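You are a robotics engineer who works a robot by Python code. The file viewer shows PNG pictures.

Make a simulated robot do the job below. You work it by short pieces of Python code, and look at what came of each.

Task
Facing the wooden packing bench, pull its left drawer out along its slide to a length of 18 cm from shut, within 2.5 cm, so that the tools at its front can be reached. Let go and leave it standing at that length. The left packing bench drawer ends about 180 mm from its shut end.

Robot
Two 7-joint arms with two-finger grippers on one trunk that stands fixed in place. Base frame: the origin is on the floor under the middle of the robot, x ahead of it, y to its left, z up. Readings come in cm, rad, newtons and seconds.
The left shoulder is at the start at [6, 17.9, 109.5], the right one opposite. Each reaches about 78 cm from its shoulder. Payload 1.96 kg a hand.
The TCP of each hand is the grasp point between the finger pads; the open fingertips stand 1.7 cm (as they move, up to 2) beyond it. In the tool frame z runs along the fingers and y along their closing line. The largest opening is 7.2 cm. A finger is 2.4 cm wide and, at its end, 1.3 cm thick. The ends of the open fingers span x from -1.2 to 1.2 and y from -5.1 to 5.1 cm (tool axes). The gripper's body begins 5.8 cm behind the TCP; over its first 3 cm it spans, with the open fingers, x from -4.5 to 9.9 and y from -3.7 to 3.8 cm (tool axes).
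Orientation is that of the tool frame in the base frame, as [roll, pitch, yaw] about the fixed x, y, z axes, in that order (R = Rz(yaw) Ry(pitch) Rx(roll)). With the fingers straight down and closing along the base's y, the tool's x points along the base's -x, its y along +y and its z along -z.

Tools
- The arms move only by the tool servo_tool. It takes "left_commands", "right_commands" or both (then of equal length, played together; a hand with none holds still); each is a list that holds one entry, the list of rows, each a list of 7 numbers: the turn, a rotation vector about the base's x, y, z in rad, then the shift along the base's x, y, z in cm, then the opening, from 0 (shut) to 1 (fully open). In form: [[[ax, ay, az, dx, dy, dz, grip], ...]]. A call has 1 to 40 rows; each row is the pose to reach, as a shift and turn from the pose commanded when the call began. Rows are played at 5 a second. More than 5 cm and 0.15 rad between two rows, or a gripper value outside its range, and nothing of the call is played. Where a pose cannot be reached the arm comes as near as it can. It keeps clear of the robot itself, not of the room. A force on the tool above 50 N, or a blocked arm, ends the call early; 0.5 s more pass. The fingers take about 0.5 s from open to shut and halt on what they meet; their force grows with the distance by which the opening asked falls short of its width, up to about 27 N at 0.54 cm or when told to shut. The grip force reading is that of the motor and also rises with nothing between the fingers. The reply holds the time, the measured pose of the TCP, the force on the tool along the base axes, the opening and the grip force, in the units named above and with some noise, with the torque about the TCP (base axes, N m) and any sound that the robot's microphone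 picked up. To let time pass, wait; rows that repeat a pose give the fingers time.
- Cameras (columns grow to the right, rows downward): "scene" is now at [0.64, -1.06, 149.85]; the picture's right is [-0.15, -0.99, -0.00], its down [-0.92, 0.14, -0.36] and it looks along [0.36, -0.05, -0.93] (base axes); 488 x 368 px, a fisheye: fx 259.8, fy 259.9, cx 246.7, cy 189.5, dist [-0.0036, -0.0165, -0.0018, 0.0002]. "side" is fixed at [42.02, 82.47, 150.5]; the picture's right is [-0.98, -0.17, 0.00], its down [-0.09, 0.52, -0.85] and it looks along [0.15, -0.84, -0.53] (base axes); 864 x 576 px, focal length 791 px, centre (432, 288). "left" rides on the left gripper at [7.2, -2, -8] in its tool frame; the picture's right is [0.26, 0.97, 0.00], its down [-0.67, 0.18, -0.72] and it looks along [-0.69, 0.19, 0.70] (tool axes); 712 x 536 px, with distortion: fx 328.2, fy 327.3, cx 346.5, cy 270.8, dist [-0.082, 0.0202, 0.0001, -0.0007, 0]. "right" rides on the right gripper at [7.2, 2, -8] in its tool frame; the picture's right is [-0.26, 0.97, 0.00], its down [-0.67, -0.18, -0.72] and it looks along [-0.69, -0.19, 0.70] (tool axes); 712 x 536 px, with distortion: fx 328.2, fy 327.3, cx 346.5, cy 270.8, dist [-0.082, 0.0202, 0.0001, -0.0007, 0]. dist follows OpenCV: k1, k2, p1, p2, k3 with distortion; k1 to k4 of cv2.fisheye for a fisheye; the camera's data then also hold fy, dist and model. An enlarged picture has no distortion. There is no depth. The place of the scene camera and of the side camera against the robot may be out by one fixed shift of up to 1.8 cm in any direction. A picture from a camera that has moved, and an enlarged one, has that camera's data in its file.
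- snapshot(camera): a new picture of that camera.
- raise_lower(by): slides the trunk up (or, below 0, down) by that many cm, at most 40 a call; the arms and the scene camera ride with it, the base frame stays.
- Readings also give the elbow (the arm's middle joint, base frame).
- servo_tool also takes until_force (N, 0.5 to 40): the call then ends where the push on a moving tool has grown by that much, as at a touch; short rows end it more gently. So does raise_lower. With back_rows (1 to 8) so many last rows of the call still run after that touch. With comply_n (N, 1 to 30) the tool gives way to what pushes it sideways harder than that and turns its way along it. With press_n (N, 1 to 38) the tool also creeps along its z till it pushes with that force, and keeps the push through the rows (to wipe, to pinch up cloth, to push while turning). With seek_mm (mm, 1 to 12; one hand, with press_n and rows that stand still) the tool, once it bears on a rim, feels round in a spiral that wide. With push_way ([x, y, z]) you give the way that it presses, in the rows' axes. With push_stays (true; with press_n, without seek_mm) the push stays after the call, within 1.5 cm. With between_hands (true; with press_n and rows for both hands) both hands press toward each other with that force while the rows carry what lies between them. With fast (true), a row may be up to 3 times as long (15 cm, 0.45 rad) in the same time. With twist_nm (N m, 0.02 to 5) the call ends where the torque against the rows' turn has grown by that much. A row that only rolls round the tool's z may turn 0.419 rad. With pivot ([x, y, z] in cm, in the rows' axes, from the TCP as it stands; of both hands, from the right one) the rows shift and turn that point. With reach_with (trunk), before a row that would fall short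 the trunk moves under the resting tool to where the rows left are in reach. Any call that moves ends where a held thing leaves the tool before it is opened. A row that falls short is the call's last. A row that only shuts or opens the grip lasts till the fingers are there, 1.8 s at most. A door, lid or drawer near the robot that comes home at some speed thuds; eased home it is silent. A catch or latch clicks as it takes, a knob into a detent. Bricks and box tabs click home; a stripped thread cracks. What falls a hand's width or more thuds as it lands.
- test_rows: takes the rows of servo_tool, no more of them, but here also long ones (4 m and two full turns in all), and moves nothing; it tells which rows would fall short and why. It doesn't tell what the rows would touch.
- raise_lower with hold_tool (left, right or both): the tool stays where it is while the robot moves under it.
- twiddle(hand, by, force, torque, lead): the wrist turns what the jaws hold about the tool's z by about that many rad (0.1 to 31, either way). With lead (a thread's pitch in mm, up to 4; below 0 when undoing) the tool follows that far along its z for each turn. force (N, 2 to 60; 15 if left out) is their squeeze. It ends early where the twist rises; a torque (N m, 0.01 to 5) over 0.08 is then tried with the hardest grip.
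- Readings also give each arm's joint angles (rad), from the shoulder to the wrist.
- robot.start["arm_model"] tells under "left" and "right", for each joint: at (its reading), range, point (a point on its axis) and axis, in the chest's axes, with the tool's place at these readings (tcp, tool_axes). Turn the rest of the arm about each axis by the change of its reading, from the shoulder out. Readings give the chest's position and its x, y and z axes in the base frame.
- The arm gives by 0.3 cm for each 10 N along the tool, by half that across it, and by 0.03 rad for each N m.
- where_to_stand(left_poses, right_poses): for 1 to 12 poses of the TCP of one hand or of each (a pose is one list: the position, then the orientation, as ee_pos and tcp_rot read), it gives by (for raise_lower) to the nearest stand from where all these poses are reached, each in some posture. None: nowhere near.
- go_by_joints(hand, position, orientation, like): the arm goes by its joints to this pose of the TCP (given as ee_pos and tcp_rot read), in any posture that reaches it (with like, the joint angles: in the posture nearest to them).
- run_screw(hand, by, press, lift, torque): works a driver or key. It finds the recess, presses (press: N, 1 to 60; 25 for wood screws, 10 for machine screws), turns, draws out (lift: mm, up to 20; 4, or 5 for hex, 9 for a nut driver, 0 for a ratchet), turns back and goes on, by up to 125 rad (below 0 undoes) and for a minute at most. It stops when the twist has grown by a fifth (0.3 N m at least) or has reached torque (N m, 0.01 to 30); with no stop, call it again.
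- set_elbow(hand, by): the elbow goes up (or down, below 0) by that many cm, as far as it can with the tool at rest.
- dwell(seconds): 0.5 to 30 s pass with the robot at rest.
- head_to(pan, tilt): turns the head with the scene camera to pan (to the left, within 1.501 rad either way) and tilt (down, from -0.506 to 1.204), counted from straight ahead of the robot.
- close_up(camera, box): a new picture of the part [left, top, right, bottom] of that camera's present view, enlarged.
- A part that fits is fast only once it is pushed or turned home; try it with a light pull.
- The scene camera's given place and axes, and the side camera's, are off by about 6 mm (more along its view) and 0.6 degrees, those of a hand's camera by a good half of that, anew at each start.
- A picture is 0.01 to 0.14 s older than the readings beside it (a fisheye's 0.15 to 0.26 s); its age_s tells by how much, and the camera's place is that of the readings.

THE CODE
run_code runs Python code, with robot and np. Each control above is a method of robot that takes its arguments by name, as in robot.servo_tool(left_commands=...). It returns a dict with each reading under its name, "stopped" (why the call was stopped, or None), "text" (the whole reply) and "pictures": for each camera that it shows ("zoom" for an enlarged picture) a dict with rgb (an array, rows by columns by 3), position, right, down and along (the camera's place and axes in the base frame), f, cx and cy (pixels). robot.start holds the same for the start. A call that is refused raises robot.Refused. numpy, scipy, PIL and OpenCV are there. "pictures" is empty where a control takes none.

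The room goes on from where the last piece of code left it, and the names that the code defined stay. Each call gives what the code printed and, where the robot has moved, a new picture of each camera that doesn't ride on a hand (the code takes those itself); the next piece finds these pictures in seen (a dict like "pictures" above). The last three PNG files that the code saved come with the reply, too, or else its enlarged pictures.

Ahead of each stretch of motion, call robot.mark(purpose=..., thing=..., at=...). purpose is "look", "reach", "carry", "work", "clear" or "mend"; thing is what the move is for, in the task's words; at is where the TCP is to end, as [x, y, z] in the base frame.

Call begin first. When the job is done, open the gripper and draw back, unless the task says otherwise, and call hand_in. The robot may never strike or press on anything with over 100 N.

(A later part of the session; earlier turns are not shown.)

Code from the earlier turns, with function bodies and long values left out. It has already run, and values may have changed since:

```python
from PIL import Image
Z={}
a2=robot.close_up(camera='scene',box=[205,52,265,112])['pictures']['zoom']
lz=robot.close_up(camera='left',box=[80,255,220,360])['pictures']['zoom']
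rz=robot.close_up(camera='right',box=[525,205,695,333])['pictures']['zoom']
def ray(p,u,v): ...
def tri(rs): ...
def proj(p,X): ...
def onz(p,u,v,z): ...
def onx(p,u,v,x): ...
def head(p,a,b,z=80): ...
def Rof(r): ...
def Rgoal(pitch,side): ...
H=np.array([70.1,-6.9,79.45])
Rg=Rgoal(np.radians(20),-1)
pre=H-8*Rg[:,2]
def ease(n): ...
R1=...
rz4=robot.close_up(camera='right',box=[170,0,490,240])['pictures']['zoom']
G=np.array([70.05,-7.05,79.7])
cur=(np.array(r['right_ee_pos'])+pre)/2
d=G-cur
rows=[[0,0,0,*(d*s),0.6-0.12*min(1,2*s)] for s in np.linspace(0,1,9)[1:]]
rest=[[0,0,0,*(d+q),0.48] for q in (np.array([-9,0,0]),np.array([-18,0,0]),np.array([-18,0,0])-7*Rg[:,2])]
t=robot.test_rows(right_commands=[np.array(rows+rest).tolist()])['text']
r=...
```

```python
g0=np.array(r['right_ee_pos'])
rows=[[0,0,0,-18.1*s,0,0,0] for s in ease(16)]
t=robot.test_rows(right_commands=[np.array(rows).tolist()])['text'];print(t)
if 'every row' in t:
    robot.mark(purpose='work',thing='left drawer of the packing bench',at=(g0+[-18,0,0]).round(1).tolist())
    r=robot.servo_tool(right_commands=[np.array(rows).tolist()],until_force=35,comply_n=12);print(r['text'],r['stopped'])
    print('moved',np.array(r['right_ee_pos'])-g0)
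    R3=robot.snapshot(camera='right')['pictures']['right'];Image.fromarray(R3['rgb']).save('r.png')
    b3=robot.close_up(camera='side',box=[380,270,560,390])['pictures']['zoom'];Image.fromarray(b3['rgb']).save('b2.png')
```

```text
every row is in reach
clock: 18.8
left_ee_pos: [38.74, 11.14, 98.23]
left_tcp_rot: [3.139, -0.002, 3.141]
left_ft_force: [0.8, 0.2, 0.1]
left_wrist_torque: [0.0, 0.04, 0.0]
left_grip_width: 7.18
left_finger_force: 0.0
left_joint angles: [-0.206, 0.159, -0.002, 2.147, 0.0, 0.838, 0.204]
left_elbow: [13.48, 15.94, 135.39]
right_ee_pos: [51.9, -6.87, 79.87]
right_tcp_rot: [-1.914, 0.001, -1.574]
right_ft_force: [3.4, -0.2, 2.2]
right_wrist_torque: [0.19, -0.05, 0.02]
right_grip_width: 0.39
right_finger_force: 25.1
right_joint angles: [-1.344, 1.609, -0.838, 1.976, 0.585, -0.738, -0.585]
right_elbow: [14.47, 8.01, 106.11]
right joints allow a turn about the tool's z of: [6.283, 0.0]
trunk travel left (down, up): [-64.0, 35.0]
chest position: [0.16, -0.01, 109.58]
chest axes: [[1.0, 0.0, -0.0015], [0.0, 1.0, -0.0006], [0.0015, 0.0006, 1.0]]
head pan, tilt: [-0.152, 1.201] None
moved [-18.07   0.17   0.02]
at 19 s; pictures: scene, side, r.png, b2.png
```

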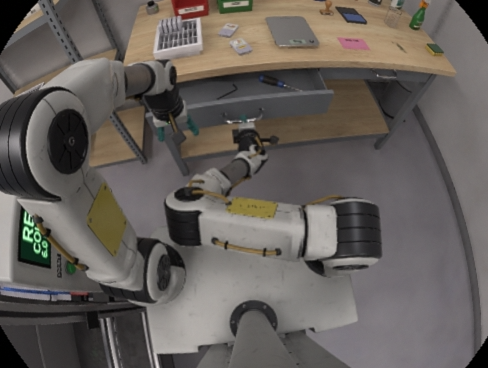

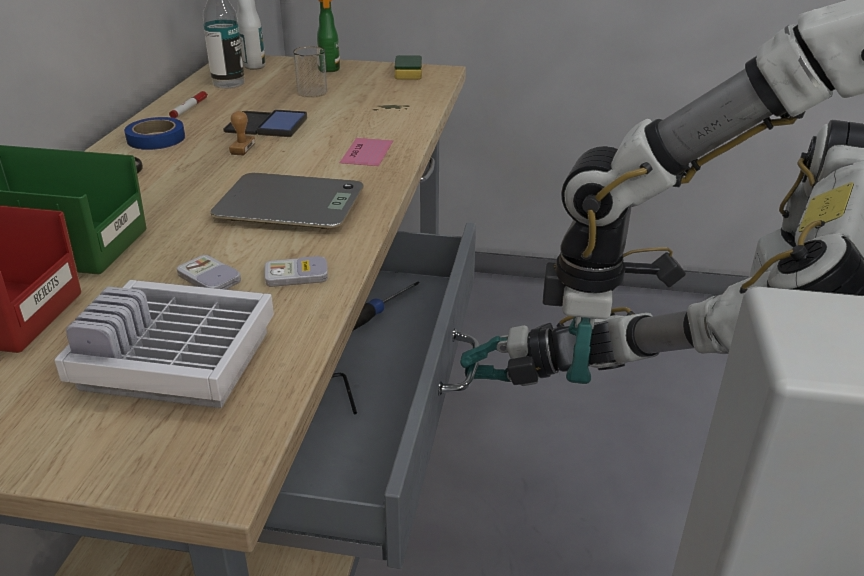

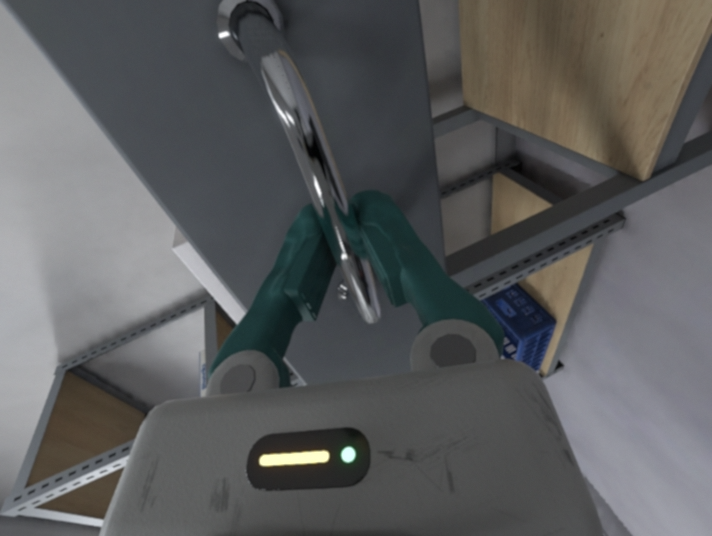

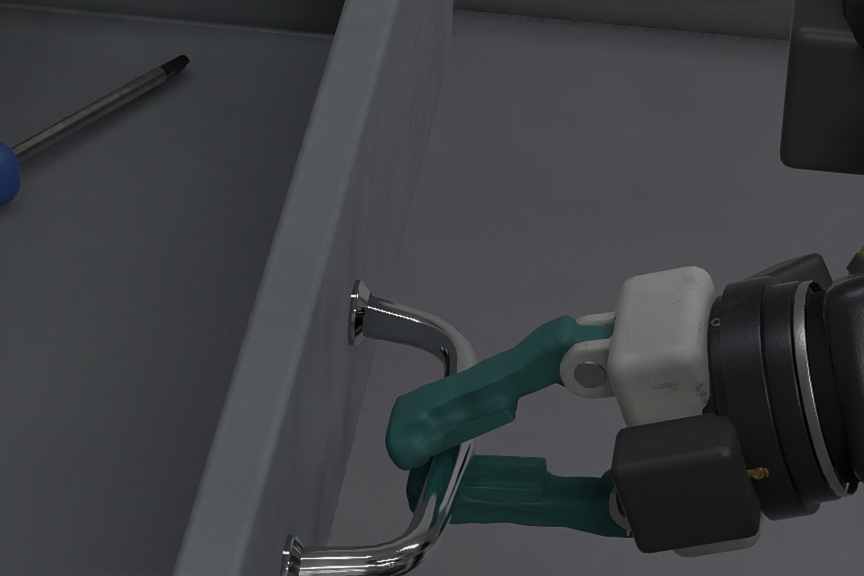

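```python
for e in ([-8,0,3],[-10,0,3.6],[-9,-4,3.5],[-10,-6,4]):
    e=np.array(e,float)
    rows=[[0,0,0,0,0,0,0.6]]+[[0,0,0,e[0]*s,e[1]*s**3,e[2]*s,0.6+0.4*s] for s in ease(8)]
    print(e,robot.test_rows(right_commands=[np.array(rows).tolist()])['text'])
```

```text
[-8.  0.  3.] every row is in reach
[-10.    0.    3.6] every row is in reach
[-9.  -4.   3.5] every row is in reach
[-10.  -6.   4.] every row is in reach
at 19 s; pictures: scene, side
```

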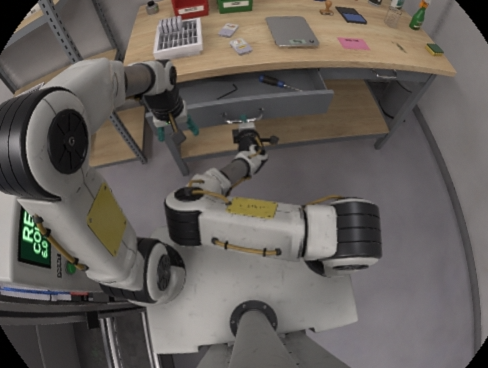

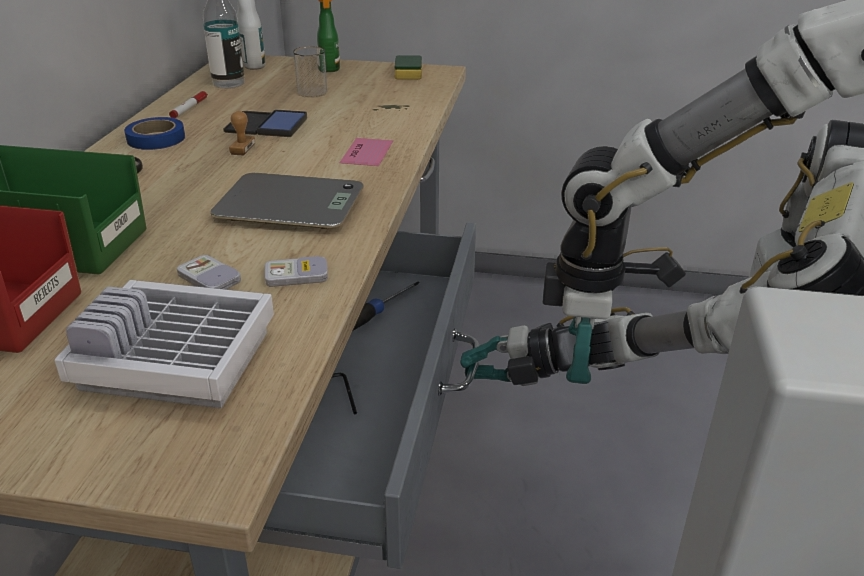

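```python
e=np.array([-10,-4,3.6]);g1=np.array(r['right_ee_pos'])
rows=[[0,0,0,e[0]*s,e[1]*s**3,e[2]*s,0.55+0.45*s] for s in ease(8)]
t=robot.test_rows(right_commands=[np.array(rows).tolist()])['text'];print(t)
if 'every row' in t:
    robot.mark(purpose='clear',thing='left drawer handle of the packing bench',at=(g1+e).round(1).tolist())
    r=robot.servo_tool(right_commands=[[[0,0,0,0,0,0,0.55]]]);print(r['right_grip_width'],r['right_ft_force'])
    if r['right_grip_width']>3:
        r=robot.servo_tool(right_commands=[np.array(rows).tolist()]);print(r['text'],r['stopped'])
    b4=robot.close_up(camera='side',box=[380,290,560,410])['pictures']['zoom'];Image.fromarray(b4['rgb']).save('b4.png')
    a4=robot.close_up(camera='scene',box=[200,75,280,155])['pictures']['zoom'];Image.fromarray(a4['rgb']).resize((976,976),Image.LANCZOS).save('a4.png')
```

```text
every row is in reach
3.99 [0.1, 0.3, 1.0]
clock: 22.4
left_ee_pos: [38.75, 11.14, 98.22]
left_tcp_rot: [3.139, -0.002, 3.141]
left_ft_force: [-0.4, -0.3, 0.5]
left_wrist_torque: [0.01, -0.03, -0.01]
left_grip_width: 7.18
left_finger_force: 0.1
left_joint angles: [-0.206, 0.159, -0.002, 2.143, 0.0, 0.84, 0.204]
left_elbow: [13.6, 16.27, 135.75]
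right_ee_pos: [41.89, -11.08, 83.4]
right_tcp_rot: [-1.922, 0.0, -1.566]
right_ft_force: [0.0, 0.5, 0.3]
right_wrist_torque: [0.02, -0.04, -0.02]
right_grip_width: 7.08
right_finger_force: 0.0
right_joint angles: [-1.333, 1.33, -0.639, 2.417, 0.602, -1.089, -0.7]
right_elbow: [14.2, 7.61, 113.2]
right joints allow a turn about the tool's z of: [6.283, 0.0]
trunk travel left (down, up): [-64.0, 35.0]
chest position: [0.21, 0.05, 109.41]
chest axes: [[1.0, 0.0, -0.0012], [0.0, 1.0, -0.0005], [0.0012, 0.0005, 1.0]]
head pan, tilt: [-0.152, 1.201] None
at 22 s; pictures: scene, side, b4.png, a4.png
```

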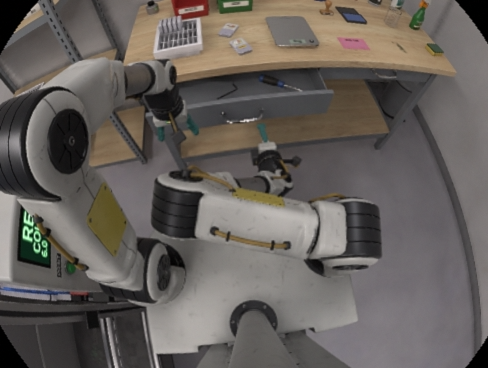

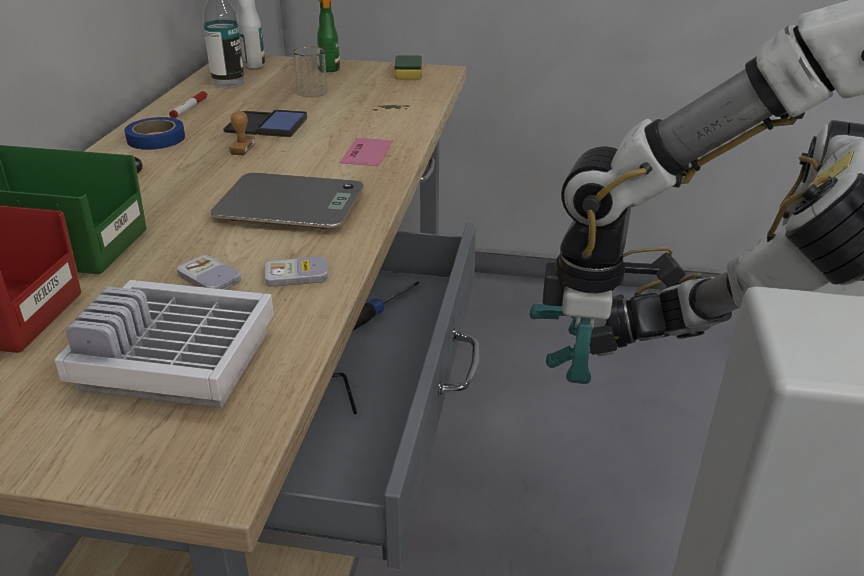

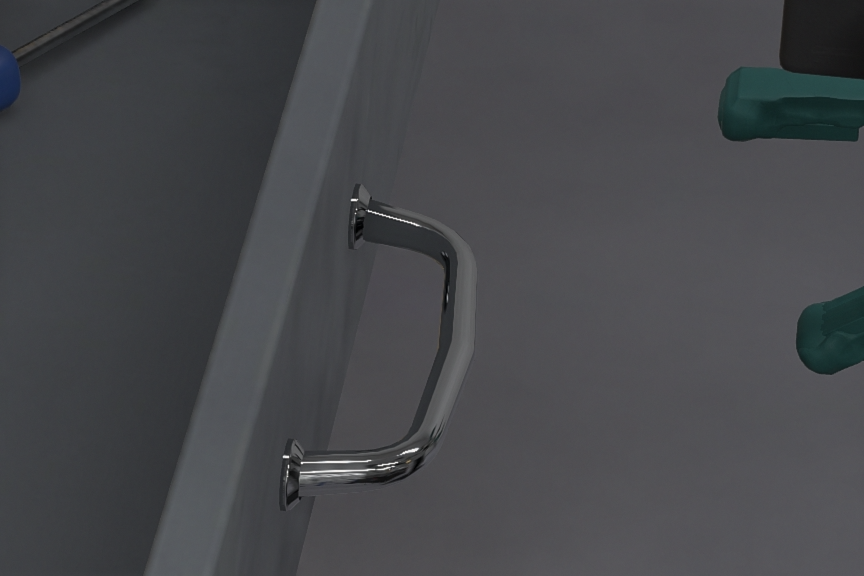

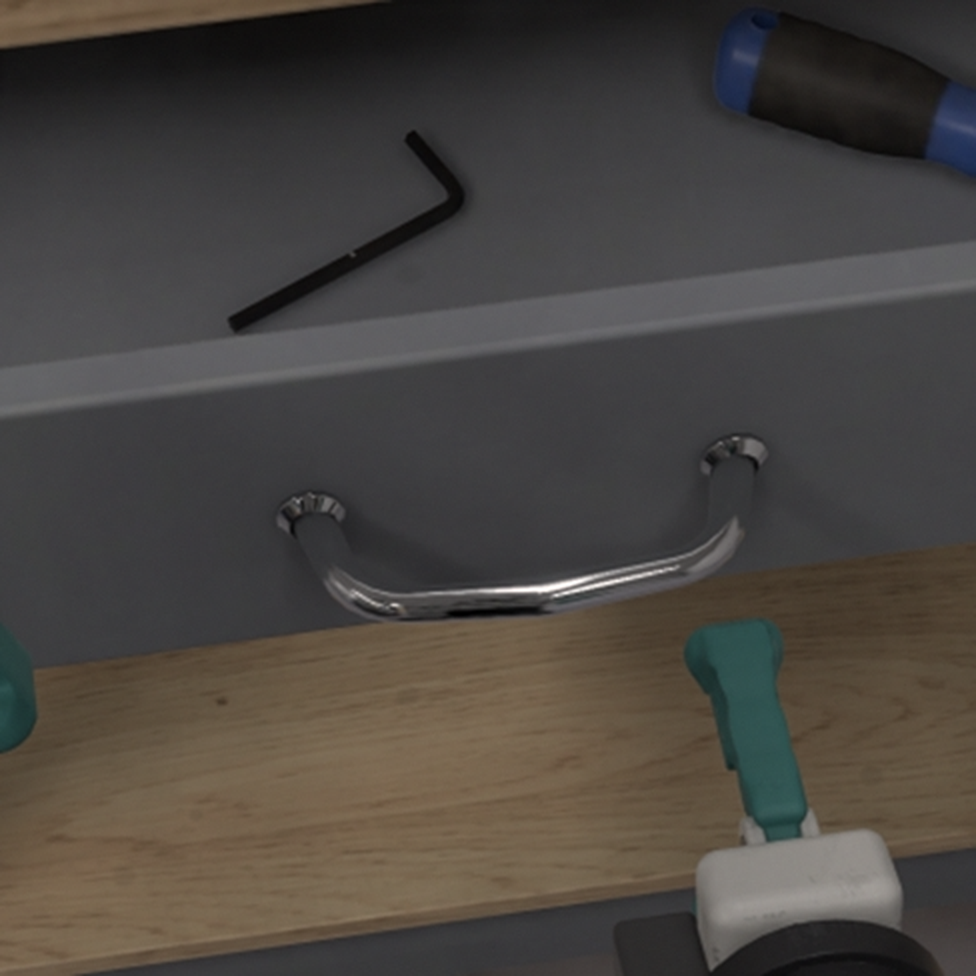

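```python
print('side',onz(Z['b'],418,338,81)-onz(b4,457,347,81))
print('scene',onz(a2,738/2,403/2,79.8)-onz(a4,734/2,458/2,79.8),onz(a2,262/2,463/2,79.8)-onz(a4,311/2,515/2,79.8))
```

```text
side [18.27878661 -0.13740355  0.        ]
scene [18.13601985  0.14191019  0.        ] [18.13208598  0.13039661  0.        ]
at 22 s; pictures: none, as the robot has not moved
```

Request:
hand_in()

```text
Handed in.
```

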